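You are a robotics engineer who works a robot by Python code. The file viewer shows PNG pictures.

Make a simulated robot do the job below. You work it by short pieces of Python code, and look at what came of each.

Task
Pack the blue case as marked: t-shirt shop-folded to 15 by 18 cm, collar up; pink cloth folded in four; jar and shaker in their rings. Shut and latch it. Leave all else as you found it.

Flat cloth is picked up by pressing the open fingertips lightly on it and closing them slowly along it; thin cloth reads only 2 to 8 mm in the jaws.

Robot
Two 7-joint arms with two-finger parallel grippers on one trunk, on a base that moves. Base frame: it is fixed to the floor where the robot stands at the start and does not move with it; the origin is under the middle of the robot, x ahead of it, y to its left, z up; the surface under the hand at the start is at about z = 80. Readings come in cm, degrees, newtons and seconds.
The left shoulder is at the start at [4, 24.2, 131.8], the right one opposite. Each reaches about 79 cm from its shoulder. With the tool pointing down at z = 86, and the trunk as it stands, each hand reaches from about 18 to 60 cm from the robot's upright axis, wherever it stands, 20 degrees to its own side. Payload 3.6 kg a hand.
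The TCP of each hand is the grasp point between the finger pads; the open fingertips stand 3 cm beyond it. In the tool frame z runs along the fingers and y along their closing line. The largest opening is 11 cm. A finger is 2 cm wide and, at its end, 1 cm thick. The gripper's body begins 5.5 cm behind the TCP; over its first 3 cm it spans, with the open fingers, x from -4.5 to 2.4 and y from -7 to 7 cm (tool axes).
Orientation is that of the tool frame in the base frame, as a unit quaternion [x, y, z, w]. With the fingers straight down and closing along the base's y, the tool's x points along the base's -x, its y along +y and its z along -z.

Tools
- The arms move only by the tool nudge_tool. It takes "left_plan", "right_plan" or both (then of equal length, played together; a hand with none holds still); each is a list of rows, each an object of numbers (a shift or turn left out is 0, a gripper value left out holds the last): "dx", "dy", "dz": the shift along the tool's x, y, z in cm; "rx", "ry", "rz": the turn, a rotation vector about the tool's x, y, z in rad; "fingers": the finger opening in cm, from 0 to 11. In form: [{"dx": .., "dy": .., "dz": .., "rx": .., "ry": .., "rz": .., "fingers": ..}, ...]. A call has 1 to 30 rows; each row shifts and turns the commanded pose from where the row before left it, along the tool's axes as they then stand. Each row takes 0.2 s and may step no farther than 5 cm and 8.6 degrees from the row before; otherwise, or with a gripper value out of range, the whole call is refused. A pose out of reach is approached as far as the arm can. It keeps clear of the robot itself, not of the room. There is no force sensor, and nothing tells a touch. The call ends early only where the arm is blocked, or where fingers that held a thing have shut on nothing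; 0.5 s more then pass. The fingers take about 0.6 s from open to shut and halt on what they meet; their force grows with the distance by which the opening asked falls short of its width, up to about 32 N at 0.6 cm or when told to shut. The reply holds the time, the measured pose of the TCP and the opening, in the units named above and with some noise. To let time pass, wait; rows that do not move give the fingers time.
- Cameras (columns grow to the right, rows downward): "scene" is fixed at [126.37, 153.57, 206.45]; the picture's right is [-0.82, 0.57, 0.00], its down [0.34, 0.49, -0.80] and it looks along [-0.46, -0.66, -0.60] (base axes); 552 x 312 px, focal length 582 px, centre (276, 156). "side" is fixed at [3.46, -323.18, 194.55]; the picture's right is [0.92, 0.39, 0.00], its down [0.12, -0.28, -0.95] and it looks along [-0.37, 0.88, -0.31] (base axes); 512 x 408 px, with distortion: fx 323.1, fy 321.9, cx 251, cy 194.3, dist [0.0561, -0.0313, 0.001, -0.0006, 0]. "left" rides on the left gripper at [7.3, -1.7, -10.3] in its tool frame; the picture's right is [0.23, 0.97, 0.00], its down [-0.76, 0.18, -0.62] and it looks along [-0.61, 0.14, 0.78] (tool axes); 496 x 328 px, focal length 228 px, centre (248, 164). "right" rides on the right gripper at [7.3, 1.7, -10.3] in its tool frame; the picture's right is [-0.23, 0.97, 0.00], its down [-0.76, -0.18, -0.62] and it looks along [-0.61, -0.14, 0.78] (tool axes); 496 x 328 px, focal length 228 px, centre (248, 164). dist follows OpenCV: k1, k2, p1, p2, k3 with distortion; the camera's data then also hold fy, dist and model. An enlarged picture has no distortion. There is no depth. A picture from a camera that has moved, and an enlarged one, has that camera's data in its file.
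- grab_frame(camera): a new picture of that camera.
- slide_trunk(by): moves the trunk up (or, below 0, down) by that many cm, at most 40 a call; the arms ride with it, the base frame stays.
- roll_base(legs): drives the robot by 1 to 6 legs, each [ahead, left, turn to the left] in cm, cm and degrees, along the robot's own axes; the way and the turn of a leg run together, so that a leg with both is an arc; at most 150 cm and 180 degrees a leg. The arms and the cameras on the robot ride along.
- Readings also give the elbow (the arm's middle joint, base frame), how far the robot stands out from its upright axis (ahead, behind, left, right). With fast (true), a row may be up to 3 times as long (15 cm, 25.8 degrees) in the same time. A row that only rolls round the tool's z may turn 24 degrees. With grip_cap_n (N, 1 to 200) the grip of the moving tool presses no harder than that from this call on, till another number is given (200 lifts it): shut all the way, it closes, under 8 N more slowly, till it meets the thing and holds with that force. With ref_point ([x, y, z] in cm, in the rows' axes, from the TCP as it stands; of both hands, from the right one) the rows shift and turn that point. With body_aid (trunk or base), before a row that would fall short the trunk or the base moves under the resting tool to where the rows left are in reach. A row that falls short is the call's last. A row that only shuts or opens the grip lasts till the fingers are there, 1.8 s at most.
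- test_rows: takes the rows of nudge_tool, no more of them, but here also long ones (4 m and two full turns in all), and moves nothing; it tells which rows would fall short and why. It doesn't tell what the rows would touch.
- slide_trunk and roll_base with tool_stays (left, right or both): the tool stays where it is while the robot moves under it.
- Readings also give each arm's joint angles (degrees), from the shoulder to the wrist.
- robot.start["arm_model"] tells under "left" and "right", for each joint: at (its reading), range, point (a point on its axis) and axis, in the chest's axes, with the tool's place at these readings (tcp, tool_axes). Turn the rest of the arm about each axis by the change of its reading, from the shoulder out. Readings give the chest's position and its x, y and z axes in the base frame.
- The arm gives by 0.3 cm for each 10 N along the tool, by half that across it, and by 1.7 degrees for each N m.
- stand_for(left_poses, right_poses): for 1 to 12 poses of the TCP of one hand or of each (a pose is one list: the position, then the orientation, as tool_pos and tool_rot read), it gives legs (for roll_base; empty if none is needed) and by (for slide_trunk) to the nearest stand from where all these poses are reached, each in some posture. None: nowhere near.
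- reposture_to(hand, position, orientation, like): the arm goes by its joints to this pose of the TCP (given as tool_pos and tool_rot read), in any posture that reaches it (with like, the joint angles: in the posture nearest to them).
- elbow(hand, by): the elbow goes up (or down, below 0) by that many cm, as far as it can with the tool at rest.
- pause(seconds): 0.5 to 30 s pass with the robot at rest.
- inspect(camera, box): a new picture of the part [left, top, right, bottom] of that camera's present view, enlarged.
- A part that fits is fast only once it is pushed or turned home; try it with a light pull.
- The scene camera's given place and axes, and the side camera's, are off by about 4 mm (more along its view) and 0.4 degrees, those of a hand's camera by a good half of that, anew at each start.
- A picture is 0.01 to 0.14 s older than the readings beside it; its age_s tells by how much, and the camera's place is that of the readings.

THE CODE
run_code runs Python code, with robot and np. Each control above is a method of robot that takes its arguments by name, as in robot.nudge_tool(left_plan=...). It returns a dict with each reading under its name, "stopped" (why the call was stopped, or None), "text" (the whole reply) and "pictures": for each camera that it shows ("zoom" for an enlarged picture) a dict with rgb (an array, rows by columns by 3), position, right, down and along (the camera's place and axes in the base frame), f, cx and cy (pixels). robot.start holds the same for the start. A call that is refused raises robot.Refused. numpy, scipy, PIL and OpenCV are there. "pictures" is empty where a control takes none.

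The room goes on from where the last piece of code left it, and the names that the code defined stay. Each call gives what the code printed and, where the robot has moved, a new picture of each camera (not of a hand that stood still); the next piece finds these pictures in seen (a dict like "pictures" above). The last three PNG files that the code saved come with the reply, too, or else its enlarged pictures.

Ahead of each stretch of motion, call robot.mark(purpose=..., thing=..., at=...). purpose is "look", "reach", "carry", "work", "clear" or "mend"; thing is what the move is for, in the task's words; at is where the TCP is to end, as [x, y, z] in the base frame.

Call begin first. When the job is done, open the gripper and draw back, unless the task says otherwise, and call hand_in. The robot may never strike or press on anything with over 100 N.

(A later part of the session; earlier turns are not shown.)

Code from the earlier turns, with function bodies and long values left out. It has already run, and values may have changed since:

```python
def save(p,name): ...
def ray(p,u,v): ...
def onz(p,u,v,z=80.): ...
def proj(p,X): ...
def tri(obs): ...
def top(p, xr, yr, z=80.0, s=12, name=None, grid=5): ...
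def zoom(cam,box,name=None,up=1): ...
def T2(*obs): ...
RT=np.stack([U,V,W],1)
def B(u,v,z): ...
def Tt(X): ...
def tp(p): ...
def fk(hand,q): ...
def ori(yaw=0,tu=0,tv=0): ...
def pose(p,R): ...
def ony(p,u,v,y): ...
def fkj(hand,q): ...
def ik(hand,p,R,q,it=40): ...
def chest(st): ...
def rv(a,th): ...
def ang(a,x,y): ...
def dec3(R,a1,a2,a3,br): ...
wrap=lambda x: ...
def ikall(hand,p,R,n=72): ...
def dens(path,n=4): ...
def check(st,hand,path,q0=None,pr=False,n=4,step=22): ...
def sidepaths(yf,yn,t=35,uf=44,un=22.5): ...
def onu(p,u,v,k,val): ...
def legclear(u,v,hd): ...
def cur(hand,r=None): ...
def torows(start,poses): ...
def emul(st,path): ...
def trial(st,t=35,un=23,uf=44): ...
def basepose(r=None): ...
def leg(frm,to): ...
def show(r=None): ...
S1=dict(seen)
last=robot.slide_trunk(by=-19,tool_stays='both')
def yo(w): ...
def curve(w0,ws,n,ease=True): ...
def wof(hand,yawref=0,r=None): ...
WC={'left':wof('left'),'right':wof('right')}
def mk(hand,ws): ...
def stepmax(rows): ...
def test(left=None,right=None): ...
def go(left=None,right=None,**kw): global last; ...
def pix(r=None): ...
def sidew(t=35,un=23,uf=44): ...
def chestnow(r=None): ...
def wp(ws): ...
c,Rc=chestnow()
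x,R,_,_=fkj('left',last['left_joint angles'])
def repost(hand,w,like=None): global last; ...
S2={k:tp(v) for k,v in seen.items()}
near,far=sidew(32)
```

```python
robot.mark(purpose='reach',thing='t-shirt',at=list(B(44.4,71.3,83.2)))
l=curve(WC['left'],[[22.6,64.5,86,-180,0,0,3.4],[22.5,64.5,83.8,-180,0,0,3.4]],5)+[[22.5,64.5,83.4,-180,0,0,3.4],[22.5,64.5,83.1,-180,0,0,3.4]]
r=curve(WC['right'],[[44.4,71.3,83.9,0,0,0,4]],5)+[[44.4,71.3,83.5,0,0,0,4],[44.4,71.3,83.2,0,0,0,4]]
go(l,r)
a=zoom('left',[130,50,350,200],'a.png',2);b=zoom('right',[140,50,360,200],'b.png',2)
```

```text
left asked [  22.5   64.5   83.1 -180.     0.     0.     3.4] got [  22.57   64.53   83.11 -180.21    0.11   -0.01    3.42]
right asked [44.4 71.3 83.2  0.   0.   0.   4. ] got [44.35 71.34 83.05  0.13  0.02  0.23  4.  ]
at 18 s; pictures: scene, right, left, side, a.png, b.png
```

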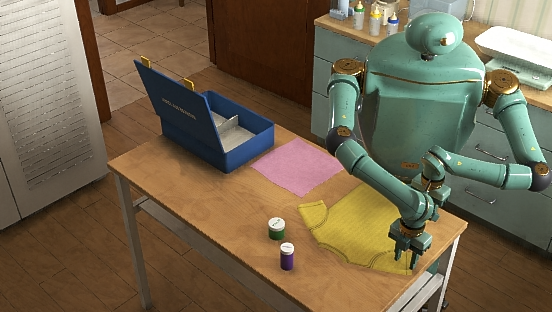

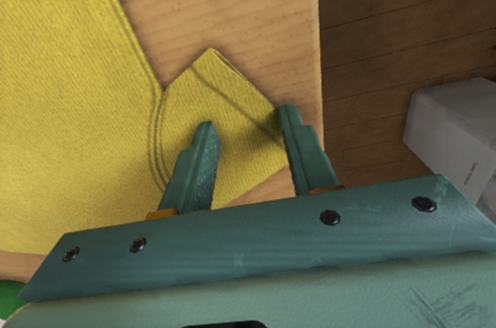

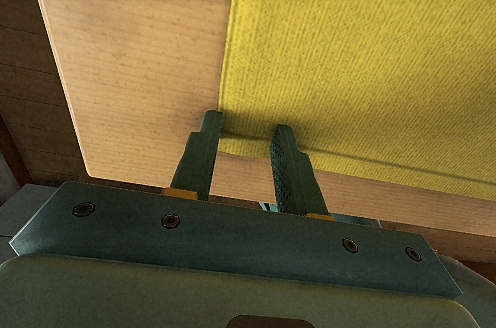

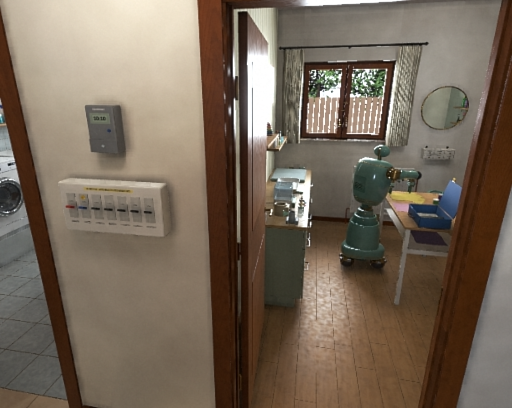

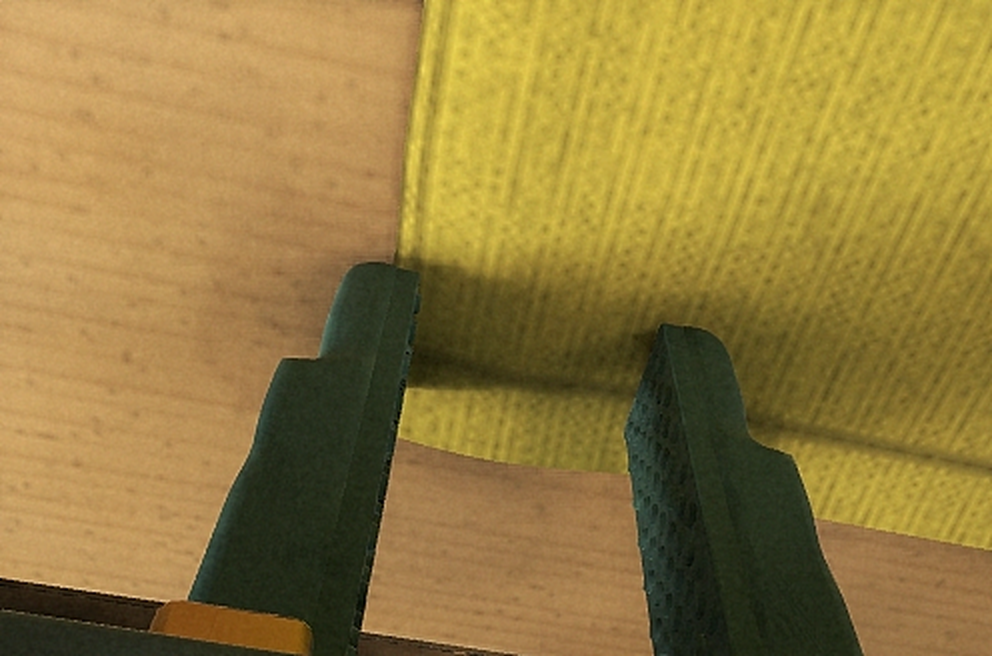

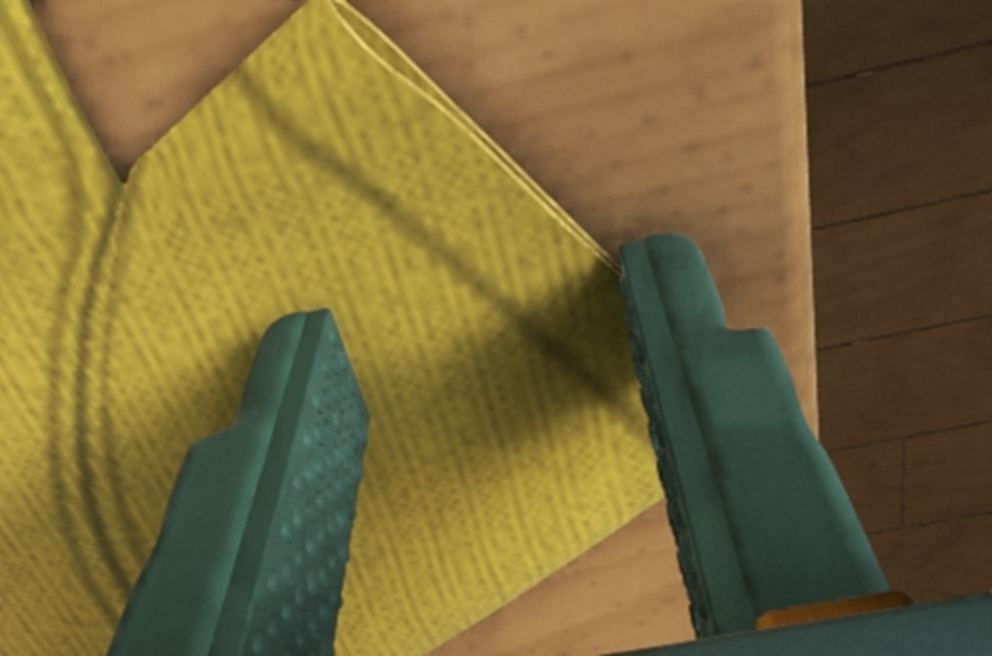

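```python
go([[22.5,64.5,82.85,-180,0,0,3.4]],[[44.4,71.3,82.8,0,0,0,4]])
a=zoom('left',[130,50,350,200],'a.png',2);b=zoom('right',[140,50,360,200],'b.png',2)
```

```text
left asked [  22.5    64.5    82.85 -180.      0.      0.      3.4 ] got [  22.56   64.5    83.06 -180.32    0.13    0.1     3.42]
right asked [44.4 71.3 82.8  0.   0.   0.   4. ] got [44.37 71.33 82.84  0.13  0.02  0.23  4.  ]
at 19 s; pictures: scene, side, a.png, b.png
```

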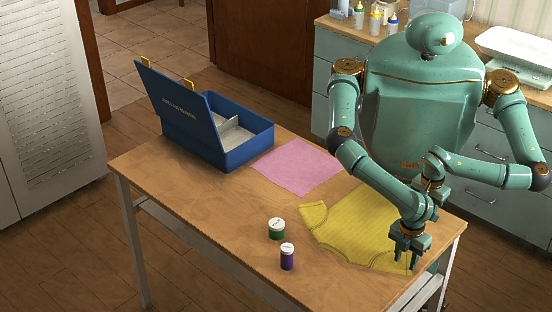

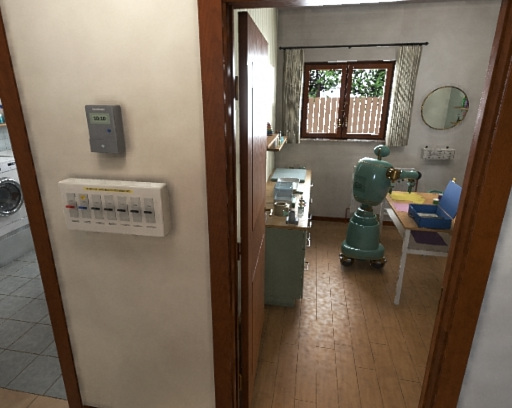

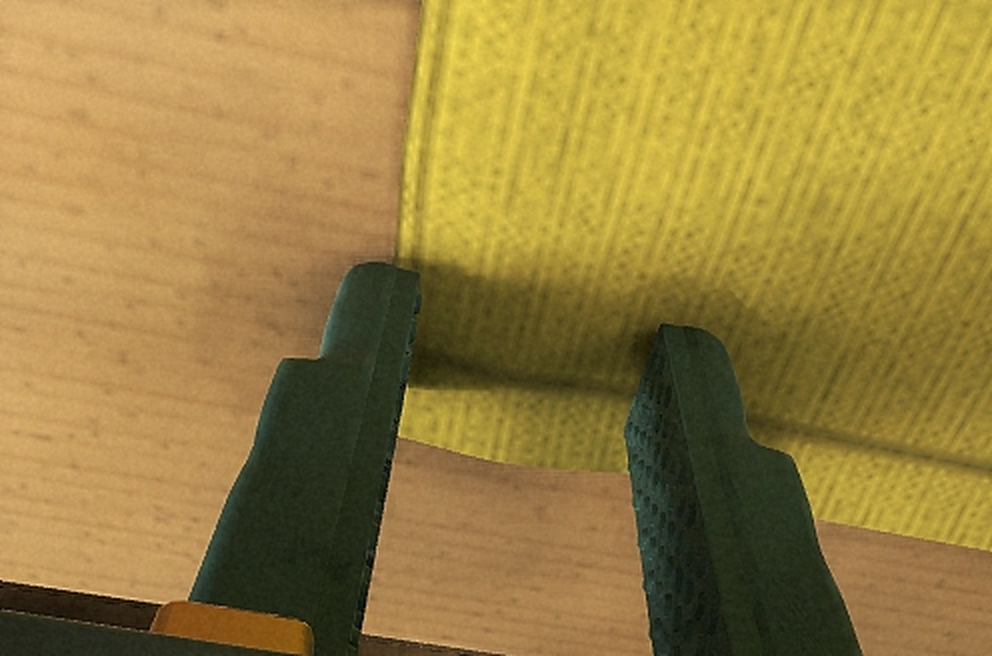

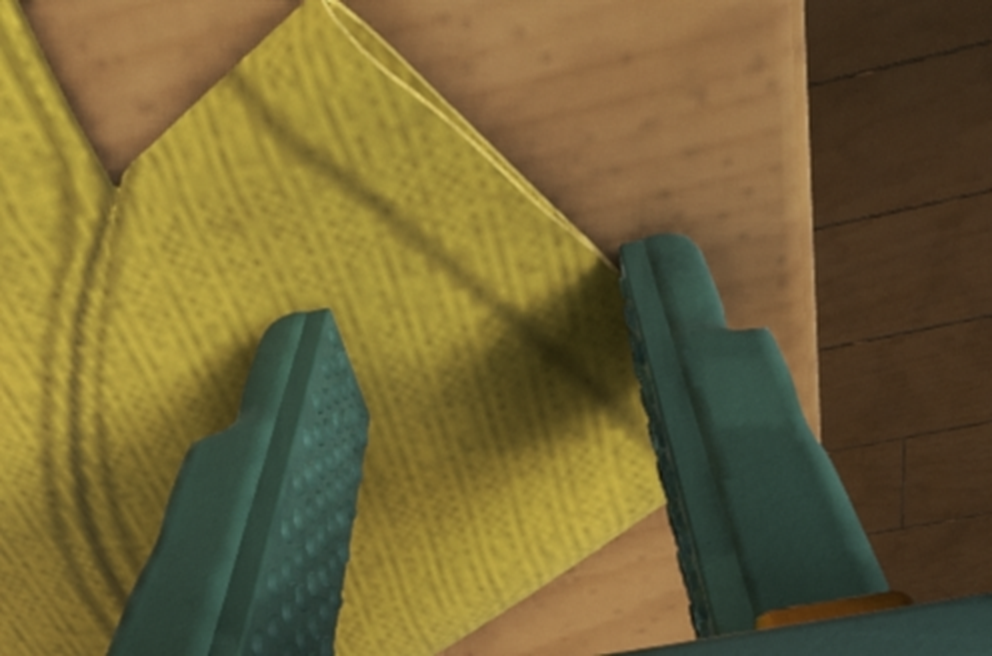

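```python
def pinch(w,d,z=None,n=7,keep=1.0):
    "close slowly; d = (du,dv) toward the finger that stays"
    out=[];g=w[6]
    for k in range(1,n+1):
        f=max(0.,g*(1-k/n));s=keep*(g-max(f,.5))/2
        out.append([w[0]+d[0]*s,w[1]+d[1]*s,w[2] if z is None else z,w[3],w[4],w[5],f])
    return out+[out[-1]]
robot.mark(purpose='reach',thing='t-shirt',at=list(B(44.4,69.6,82.8)))
go(pinch(WC['left'],(0,-1),82.97),pinch(WC['right'],(0,-1),82.82))
a=zoom('left',[130,50,350,200],'a.png',2);b=zoom('right',[140,50,360,200],'b.png',2)
```

```text
left asked [  22.5    63.05   82.97 -180.      0.      0.      0.  ] got [  22.52   63.07   83.1  -180.09    0.1    -0.13    0.38]
right asked [44.4  69.55 82.82  0.    0.    0.    0.  ] got [44.37 69.59 82.83  0.02  0.34 -0.04  0.35]
at 21 s; pictures: scene, right, left, side, a.png, b.png
```

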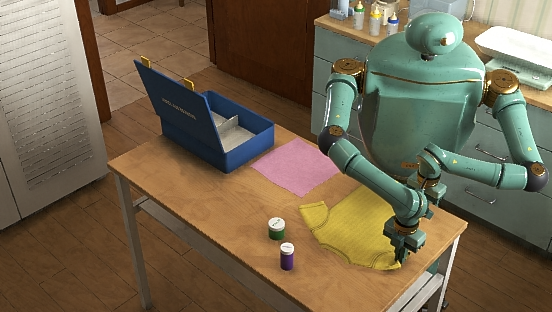

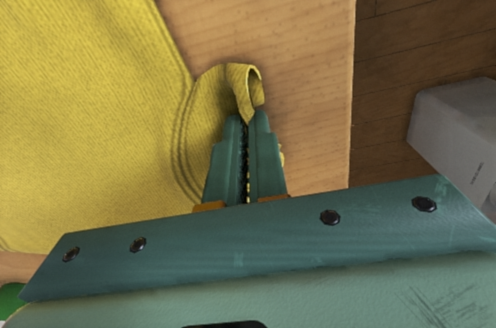

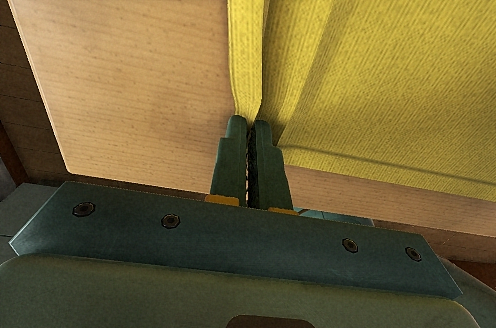

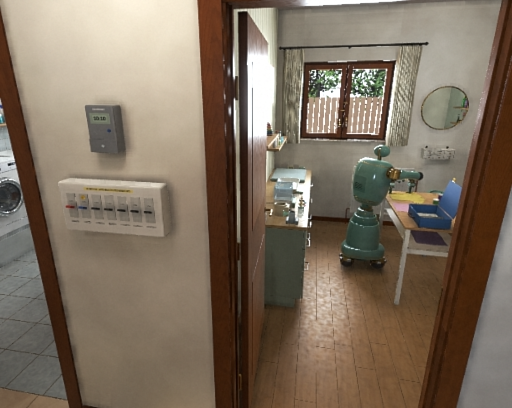

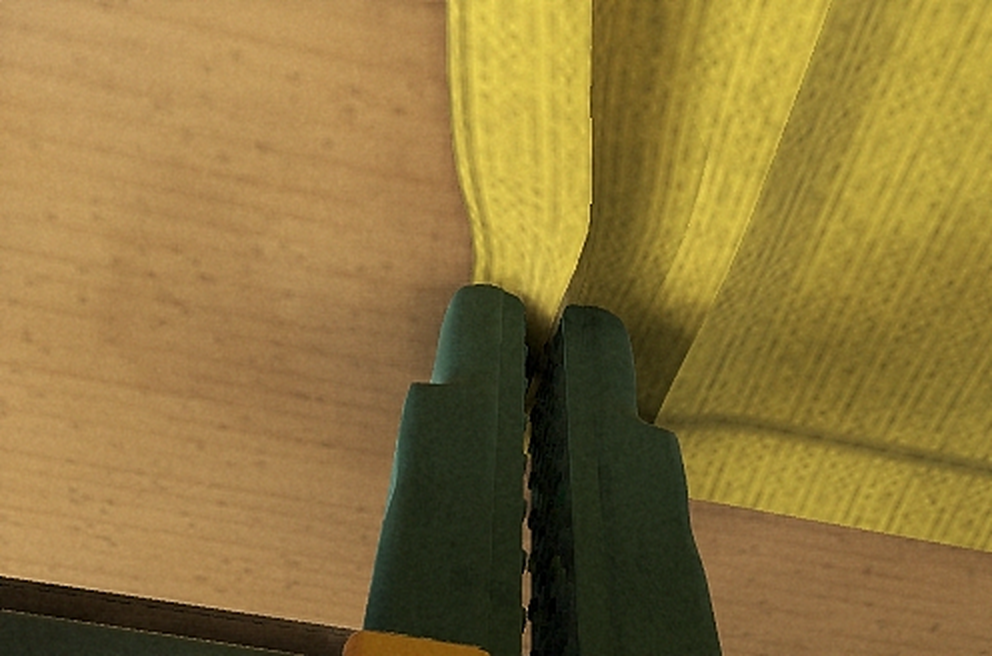

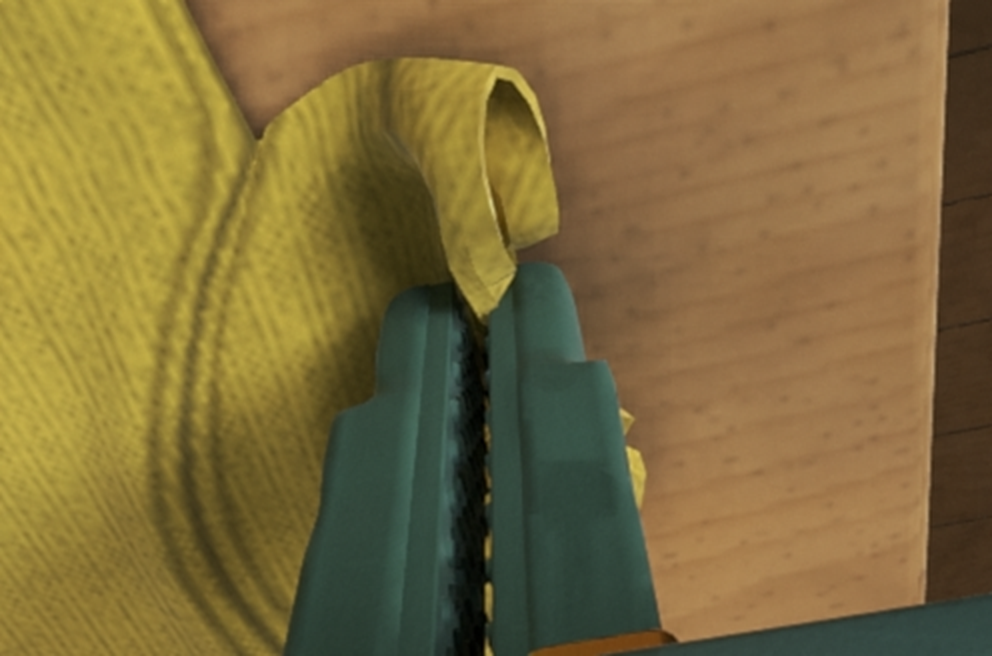

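```python
ZT={'left':80.0,'right':79.8}
def tipw(hand,u,v,h,yaw,tu,tv,f):
    R=ori(yaw,tu,tv);return [*(np.array([u,v,ZT[hand]+h])-3*R[:,2]),yaw,tu,tv,f]
robot.mark(purpose='work',thing='t-shirt',at=list(B(44.4,54,89)))
l=curve(WC['left'],[tipw('left',22.5,62.7,1.4,-180,0,-4,0),tipw('left',22.5,61.2,2.7,-180,0,-12,0),tipw('left',22.5,58.8,3,-180,0,-24,0)],10)
r=curve(WC['right'],[tipw('right',44.4,68.3,3.3,0,0,-4,0),tipw('right',44.4,63,7,0,0,-13,0),tipw('right',44.4,56,6.3,0,0,-26,0)],10)
go(l,r)
a=zoom('scene',[290,170,450,290],'a.png',2);b=zoom('side',[370,170,430,215],'b.png',2)
```

```text
left asked [  22.5    57.58   85.74 -180.      0.    -24.      0.  ] got [  22.51   57.63   85.68 -179.95   -0.25  -23.88    0.36]
right asked [ 44.4   54.68  88.8    0.     0.   -26.     0.  ] got [ 44.43  54.67  88.67  -0.02   0.09 -26.04   0.34]
at 24 s; pictures: scene, right, left, side, a.png, b.png
```

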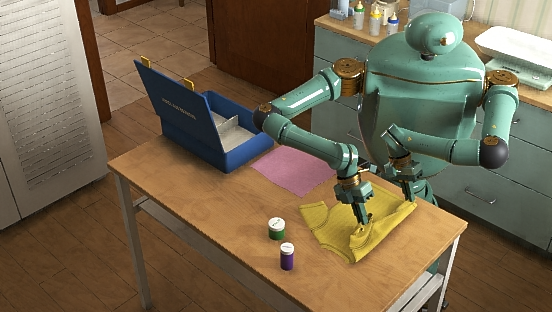

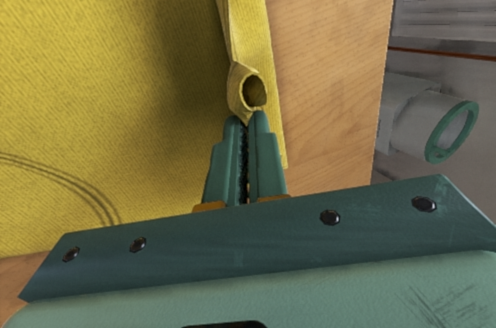

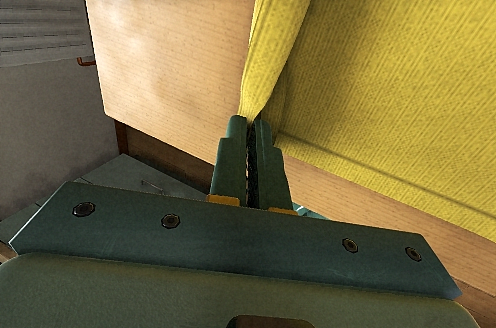

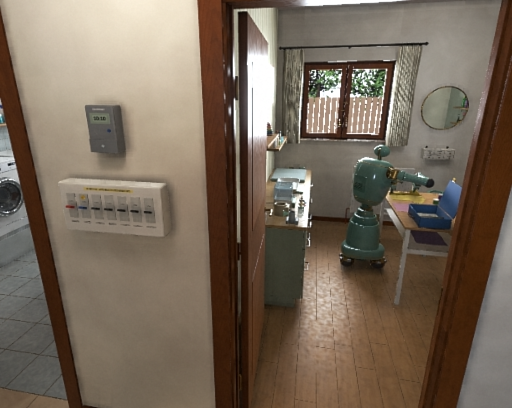

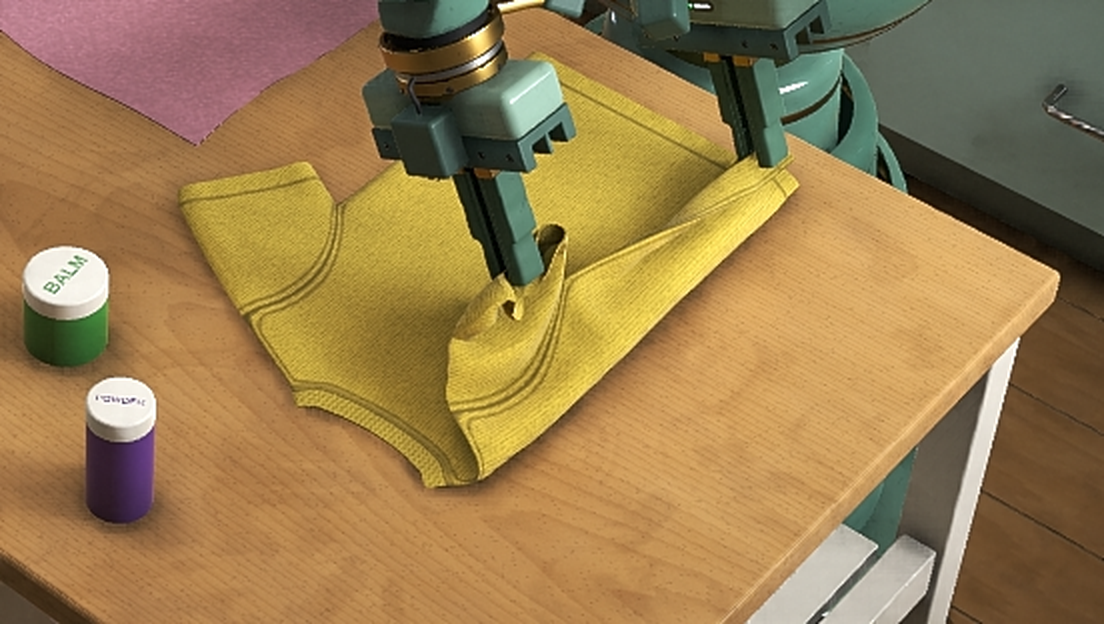

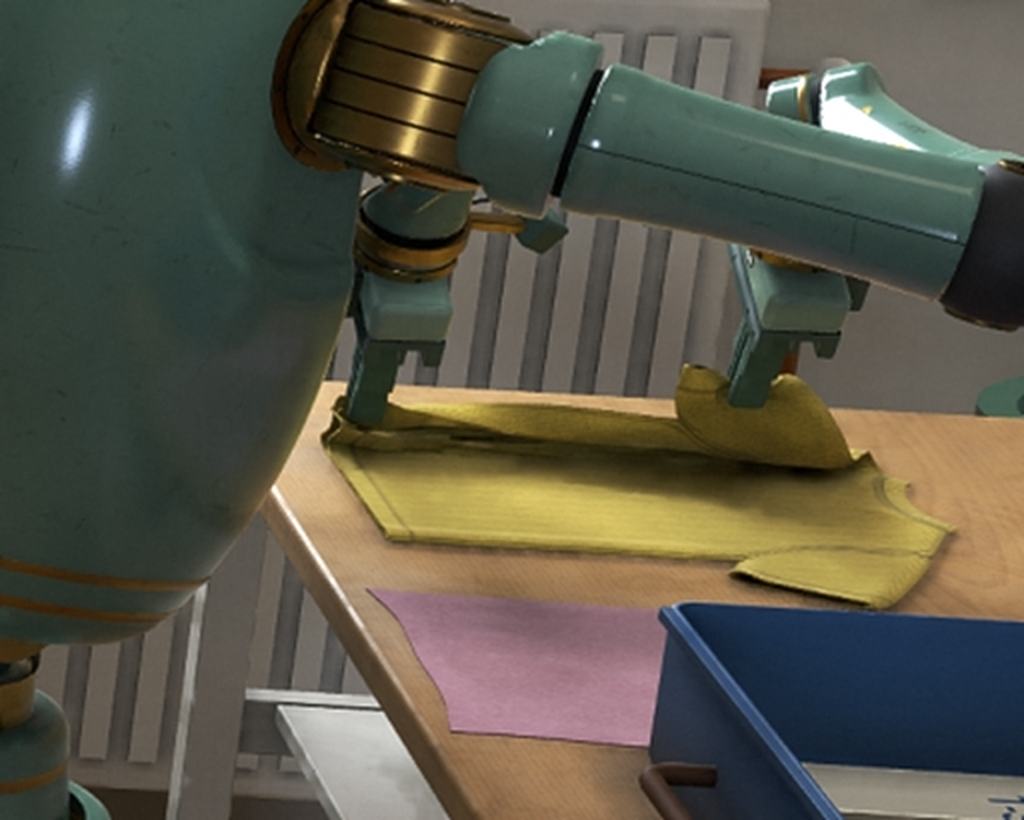

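```python
top(tp(a),(15,60),(28,80),80.7,16,'a.png')
top(tp(seen['left']),(13,40),(45,75),80.7,22,'b.png')
top(tp(seen['right']),(30,60),(40,75),80.7,22,'c.png')
```

```text
at 24 s; pictures: a.png, b.png, c.png
```

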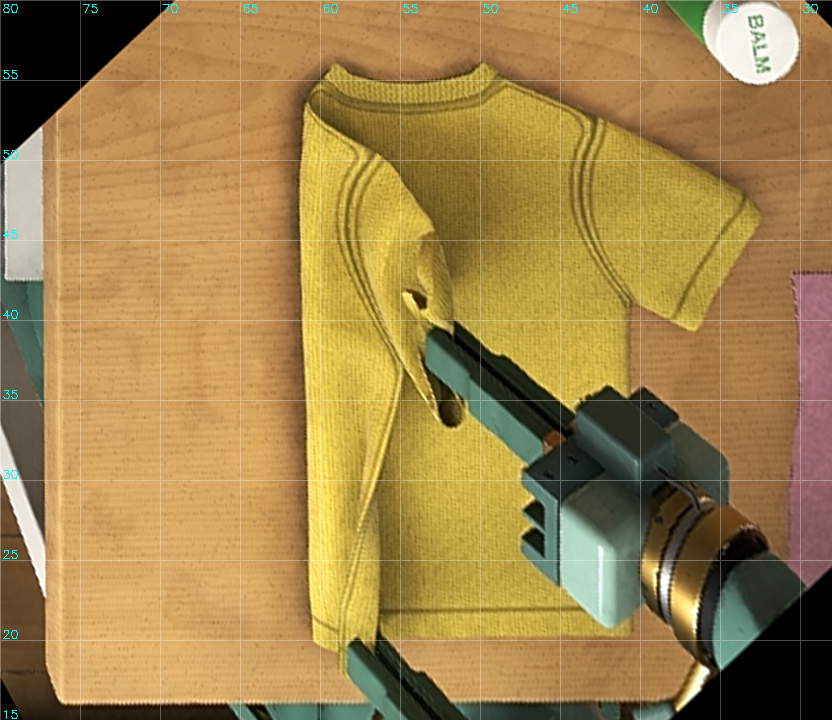

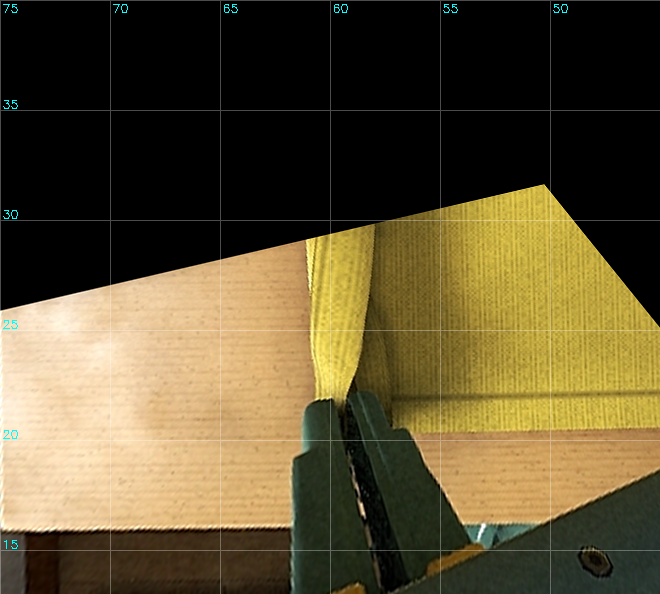

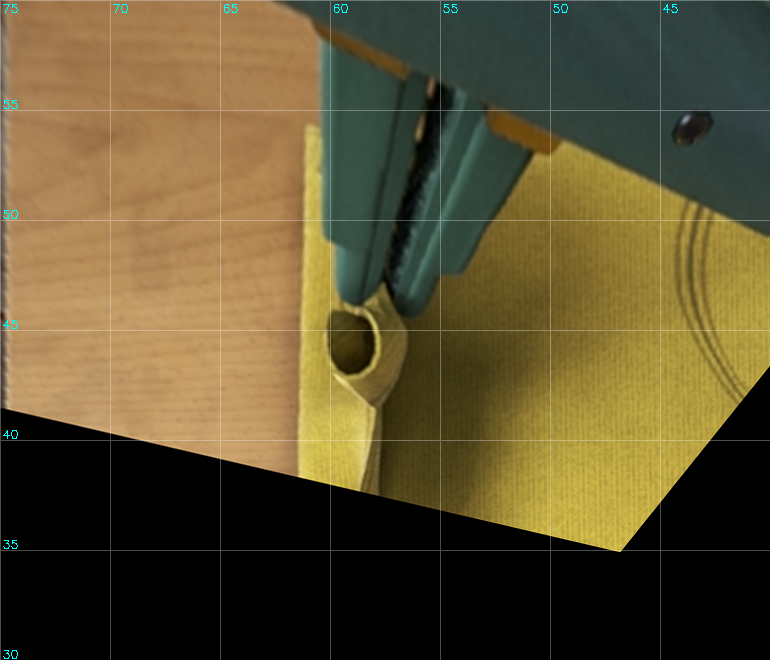

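```python
robot.mark(purpose='work',thing='t-shirt',at=list(B(44.4,51,84)))
l=curve(WC['left'],[tipw('left',22.5,57.6,2.3,-180,0,-30,0),tipw('left',22.5,56.6,1.5,-180,0,-33,0)],5)
r=curve(WC['right'],[tipw('right',44.4,53.9,4,0,0,-33,0),tipw('right',44.4,52.6,1.6,0,0,-38,0)],5)
l2=[tipw('left',22.5,56.3,1.6,-180,0,-33,1.2),tipw('left',22.5,55.8,1.8,-180,0,-33,2.2),tipw('left',22.5,55,2.0,-180,0,-32,2.6),tipw('left',22.5,53.8,2.3,-180,0,-28,2.6)]
r2=[tipw('right',44.4,52.3,1.7,0,0,-38,1.2),tipw('right',44.4,51.6,1.9,0,0,-38,2.2),tipw('right',44.4,50.3,2.0,0,0,-38,2.6),tipw('right',44.4,48.5,2.2,0,0,-36,2.6)]
l3=curve(l2[-1],[[22.5,48,87,-180,0,-16,3],[22.5,43,88,-180,0,0,3.4]],7)
r3=curve(r2[-1],[[44.4,42,87,0,0,-20,3.4],[44.4,36,88,0,0,0,4]],7)
test(l+l2+l3,r+r2+r3)
go(l+l2[:2],r+r2[:2])
robot.mark(purpose='reach',thing='t-shirt',at=list(B(44.4,36,88)))
go(l2[2:]+l3,r2[2:]+r3)
a=zoom('scene',[290,170,450,290],'a.png',2);top(tp(a),(15,60),(28,80),80.7,16,'b.png')
```

```text
[array([1.7, 4.7]), array([1.9, 6. ])] every row is in reach
left asked [  22.5    54.17   84.32 -180.      0.    -33.      2.2 ] got [  22.54   54.16   84.26 -179.95    0.24  -32.85    2.17]
right asked [ 44.4   49.75  84.06   0.     0.   -38.     2.2 ] got [ 44.43  49.75  83.95   0.22   0.01 -38.13   2.2 ]
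left asked [  22.5   43.    88.  -180.     0.     0.     3.4] got [  22.63   42.99   87.96 -179.87    0.2    -0.25    3.28]
right asked [44.4 36.  88.   0.   0.   0.   4. ] got [44.53 35.96 87.89 -0.09  0.23 -0.02  4.1 ]
at 28 s; pictures: scene, right, left, side, a.png, b.png
```

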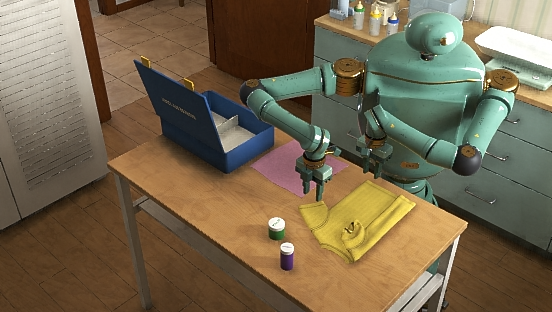

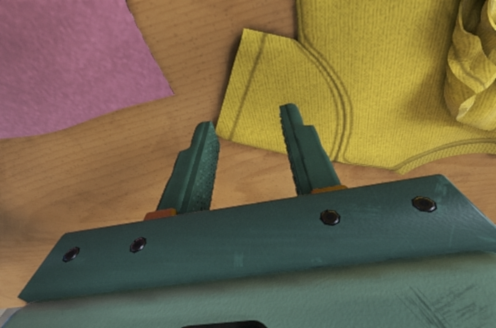

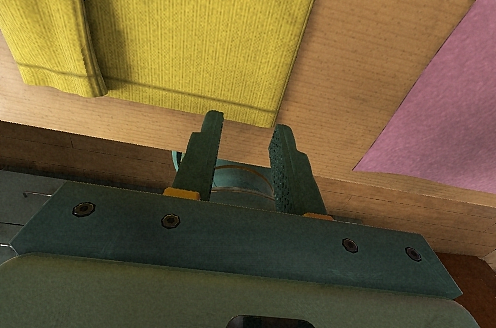

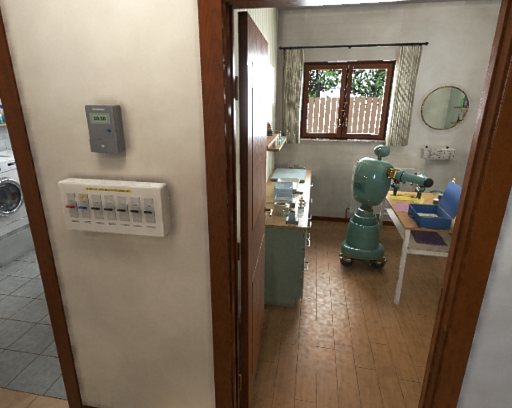

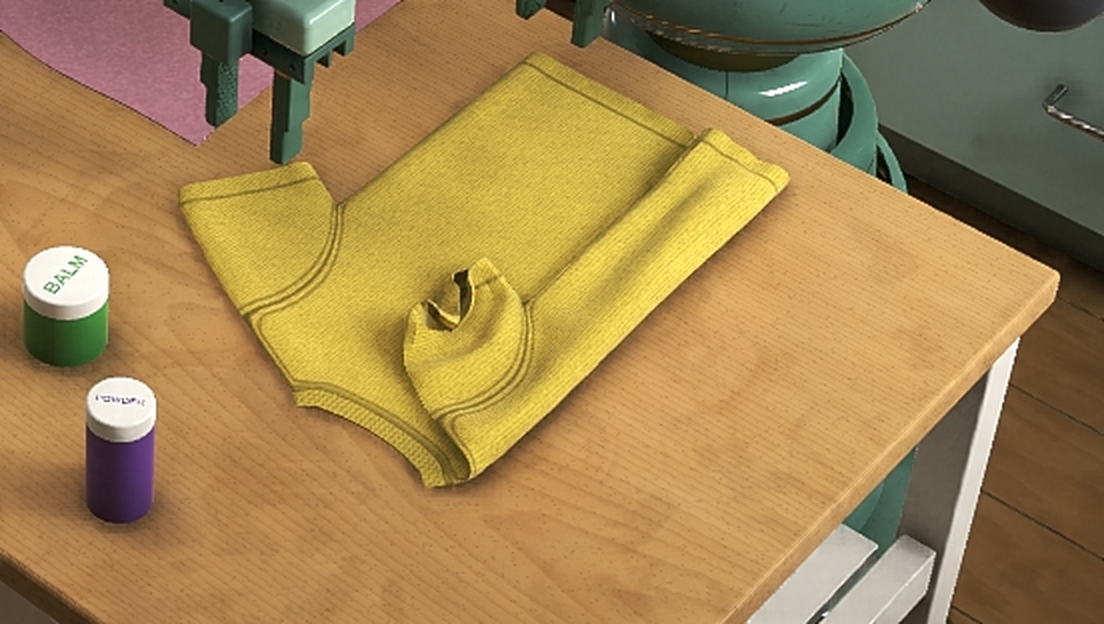

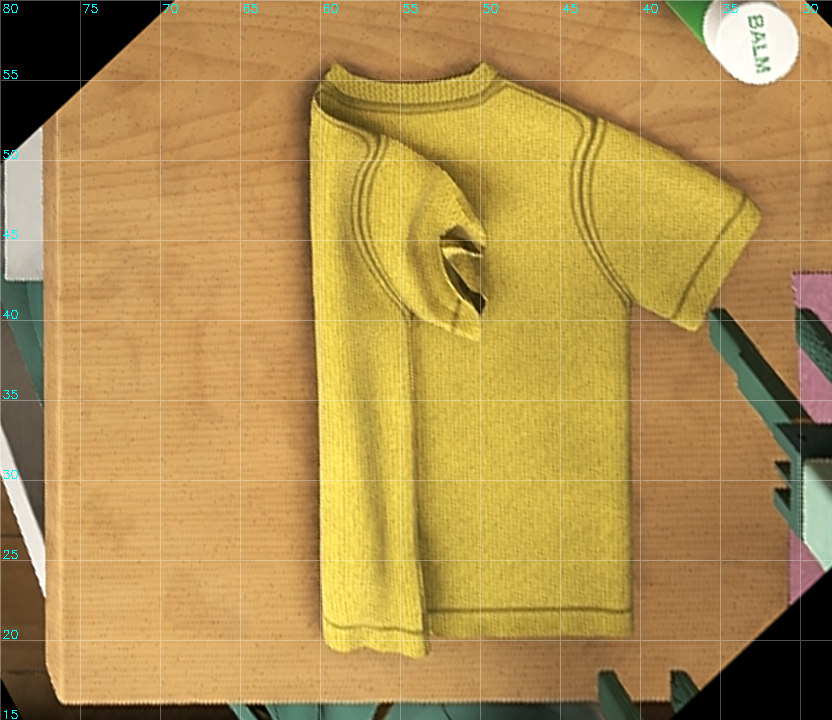

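```python
S3={k:tp(v) for k,v in seen.items()}
top(S3['left'],(13,35),(25,65),80.3,22,'a.png')
top(S3['right'],(33,60),(25,62),80.2,24,'b.png')
b=zoom('side',[385,185,420,205],'c.png',2)
```

```text
at 28 s; pictures: a.png, b.png, c.png
```

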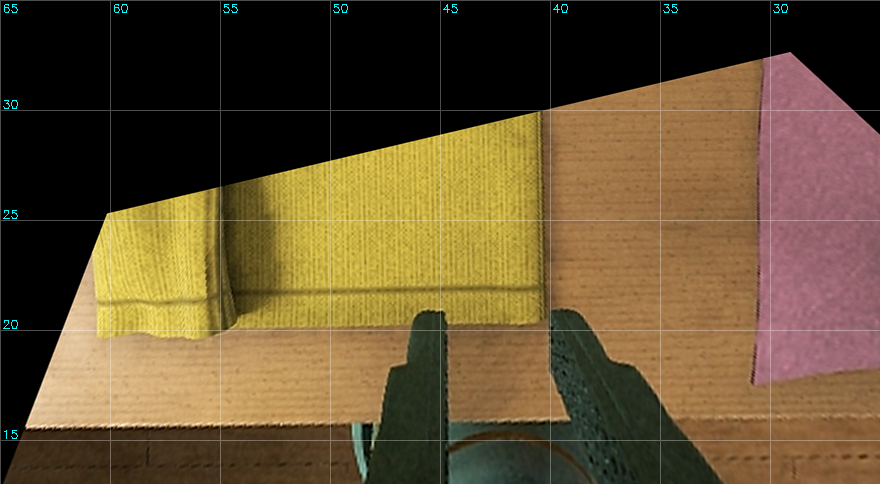

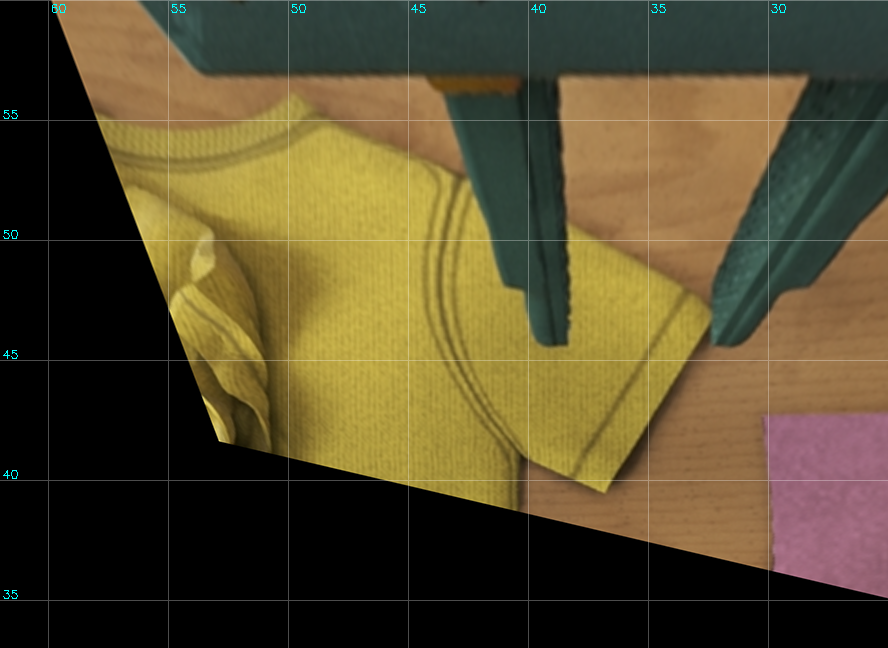

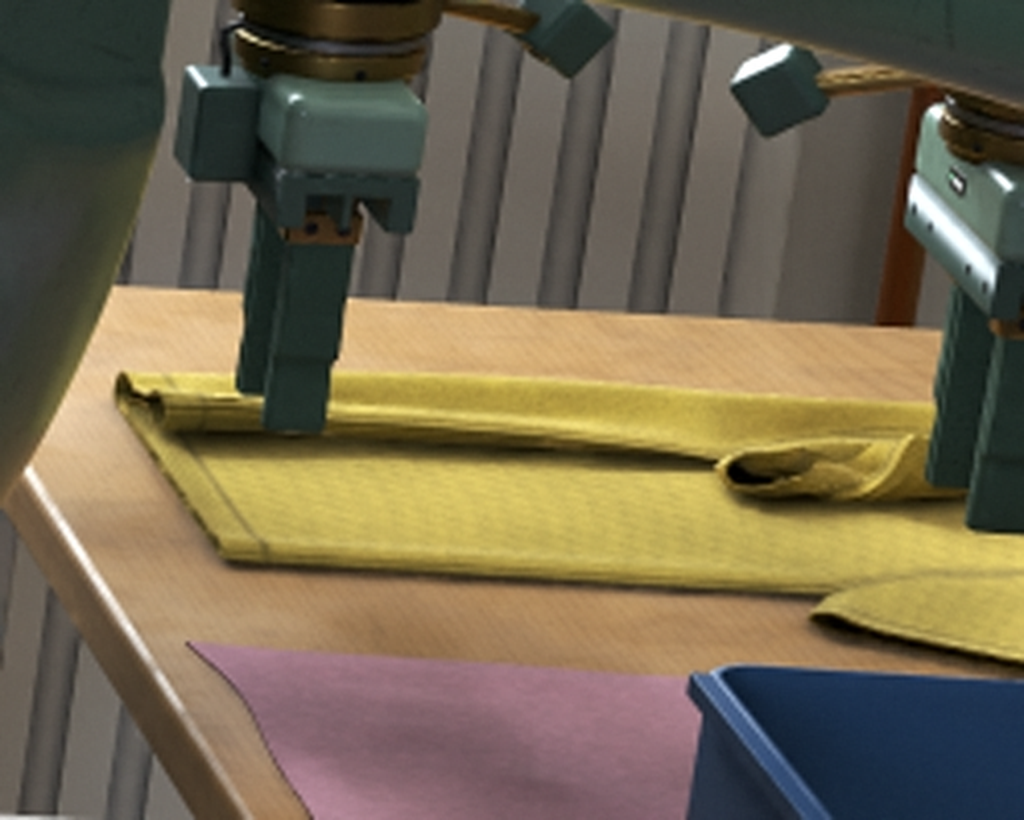

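```python
robot.mark(purpose='mend',thing='t-shirt',at=list(B(45,45,84.3)))
r1=curve(WC['right'],[[45,46,88.5,0,0,0,1.5],[45,55.5,87,0,0,0,.6],[45,56.8,84.5,0,0,0,.6]],10)
r2=curve(r1[-1],[[45,54,84.25,0,0,0,.6],[45,45.5,84.15,0,0,0,.6]],9)
r3=curve(r2[-1],[[44.8,41,86.3,0,0,0,2.5],[44.8,35.3,86.5,0,0,0,4]],5)
test(right=r1+r2+r3)
go(right=r1+r2)
robot.mark(purpose='reach',thing='t-shirt',at=list(B(44.8,35.3,86.5)))
go(right=r3)
a=zoom('scene',[290,170,450,290],'a.png',2);top(tp(a),(15,60),(28,80),80.7,16,'b.png')
b=zoom('side',[390,185,425,205],'c.png',2)
```

```text
[array([2.9, 0. ])] every row is in reach
right asked [45.   45.5  84.15  0.    0.    0.    0.6 ] got [45.03 45.51 84.04  0.25 -0.13 -0.1   0.6 ]
right asked [44.8 35.3 86.5  0.   0.   0.   4. ] got [44.94 35.34 86.3   0.25  0.11 -0.01  4.  ]
at 34 s; pictures: scene, right, side, a.png, b.png, c.png
```

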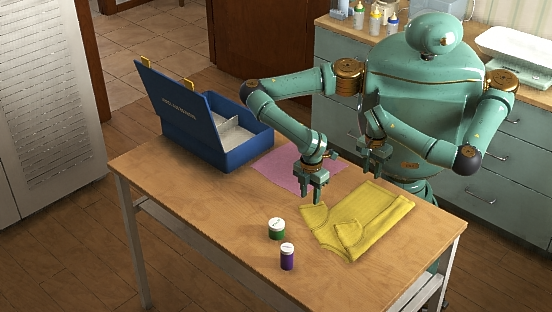

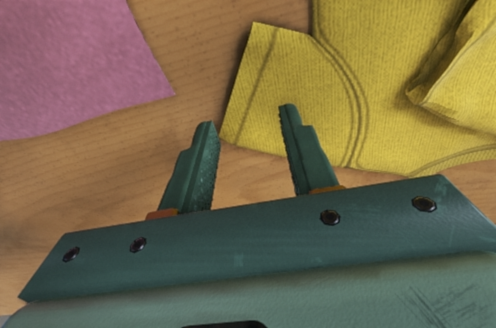

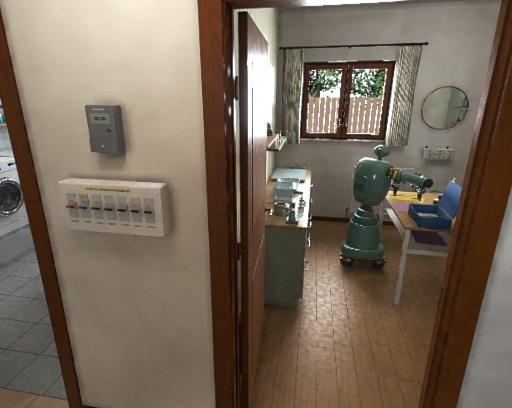

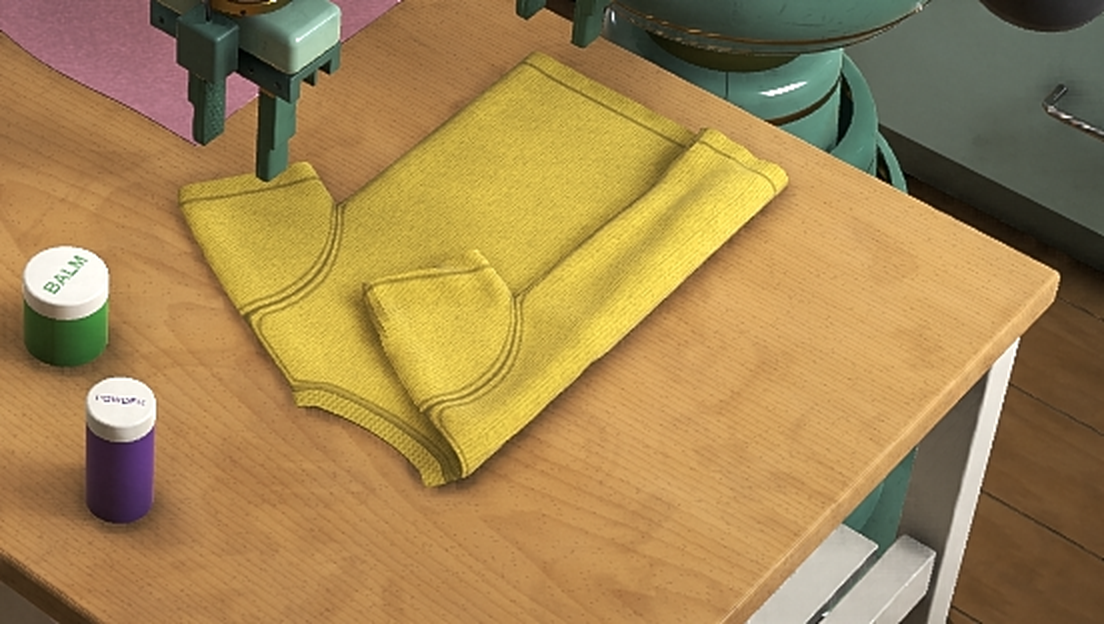

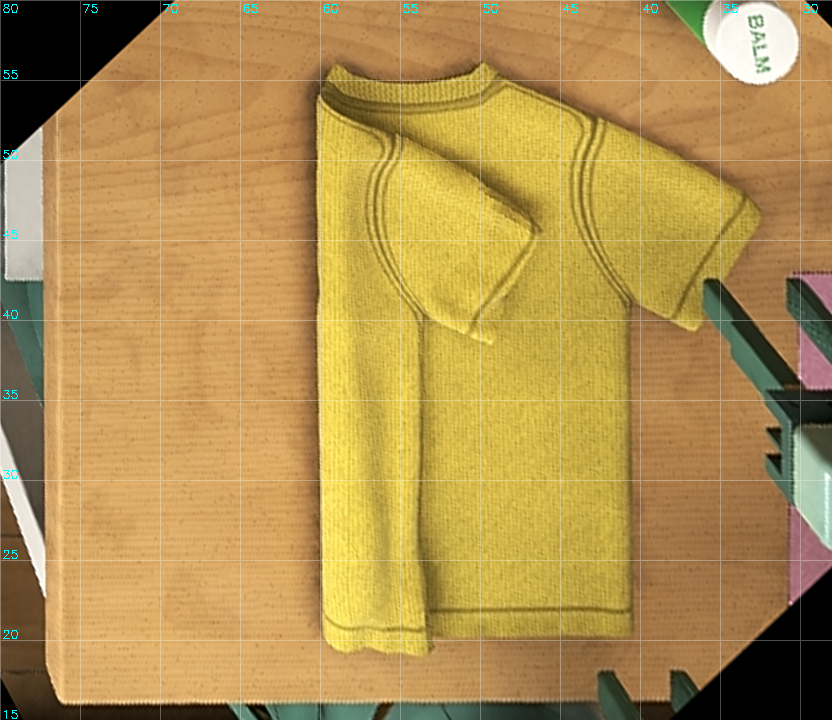

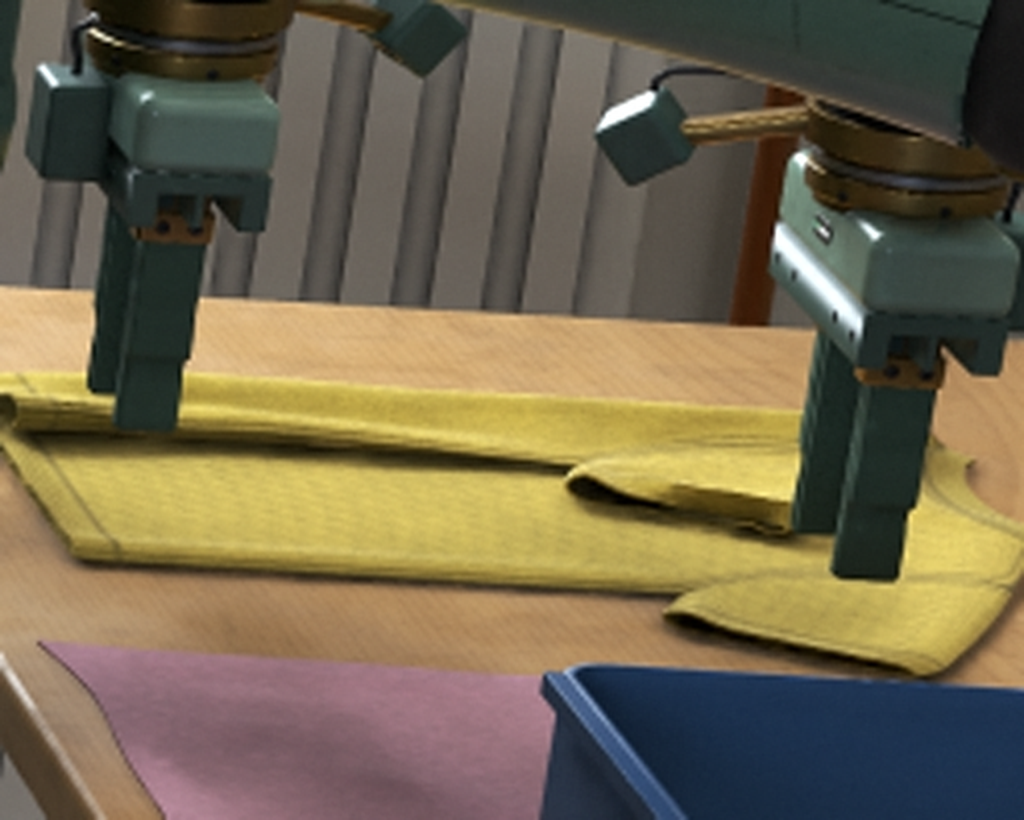

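```python
robot.mark(purpose='reach',thing='t-shirt',at=list(B(44.8,35.9,82.8)))
l=curve(WC['left'],[[22.4,42.2,83.8,-180,0,0,3.1]],4)+[[22.4,42.2,83.3,-180,0,0,3.1],[22.4,42.2,82.95,-180,0,0,3.1]]
r=curve(WC['right'],[[44.7,35.8,83.7,0,0,0,3.7]],4)+[[44.7,35.8,83.15,0,0,0,3.7],[44.7,35.8,82.8,0,0,0,3.7]]
go(l,r)
a=zoom('left',[130,50,350,200],'a.png',2);b=zoom('right',[140,50,360,200],'b.png',2)
```

```text
left asked [  22.4    42.2    82.95 -180.      0.      0.      3.1 ] got [  22.45   42.21   83.1  -179.98   -0.01   -0.11    3.  ]
right asked [44.7 35.8 82.8  0.   0.   0.   3.7] got [44.79 35.82 82.96  0.25  0.14  0.22  3.7 ]
at 36 s; pictures: scene, right, left, side, a.png, b.png
```

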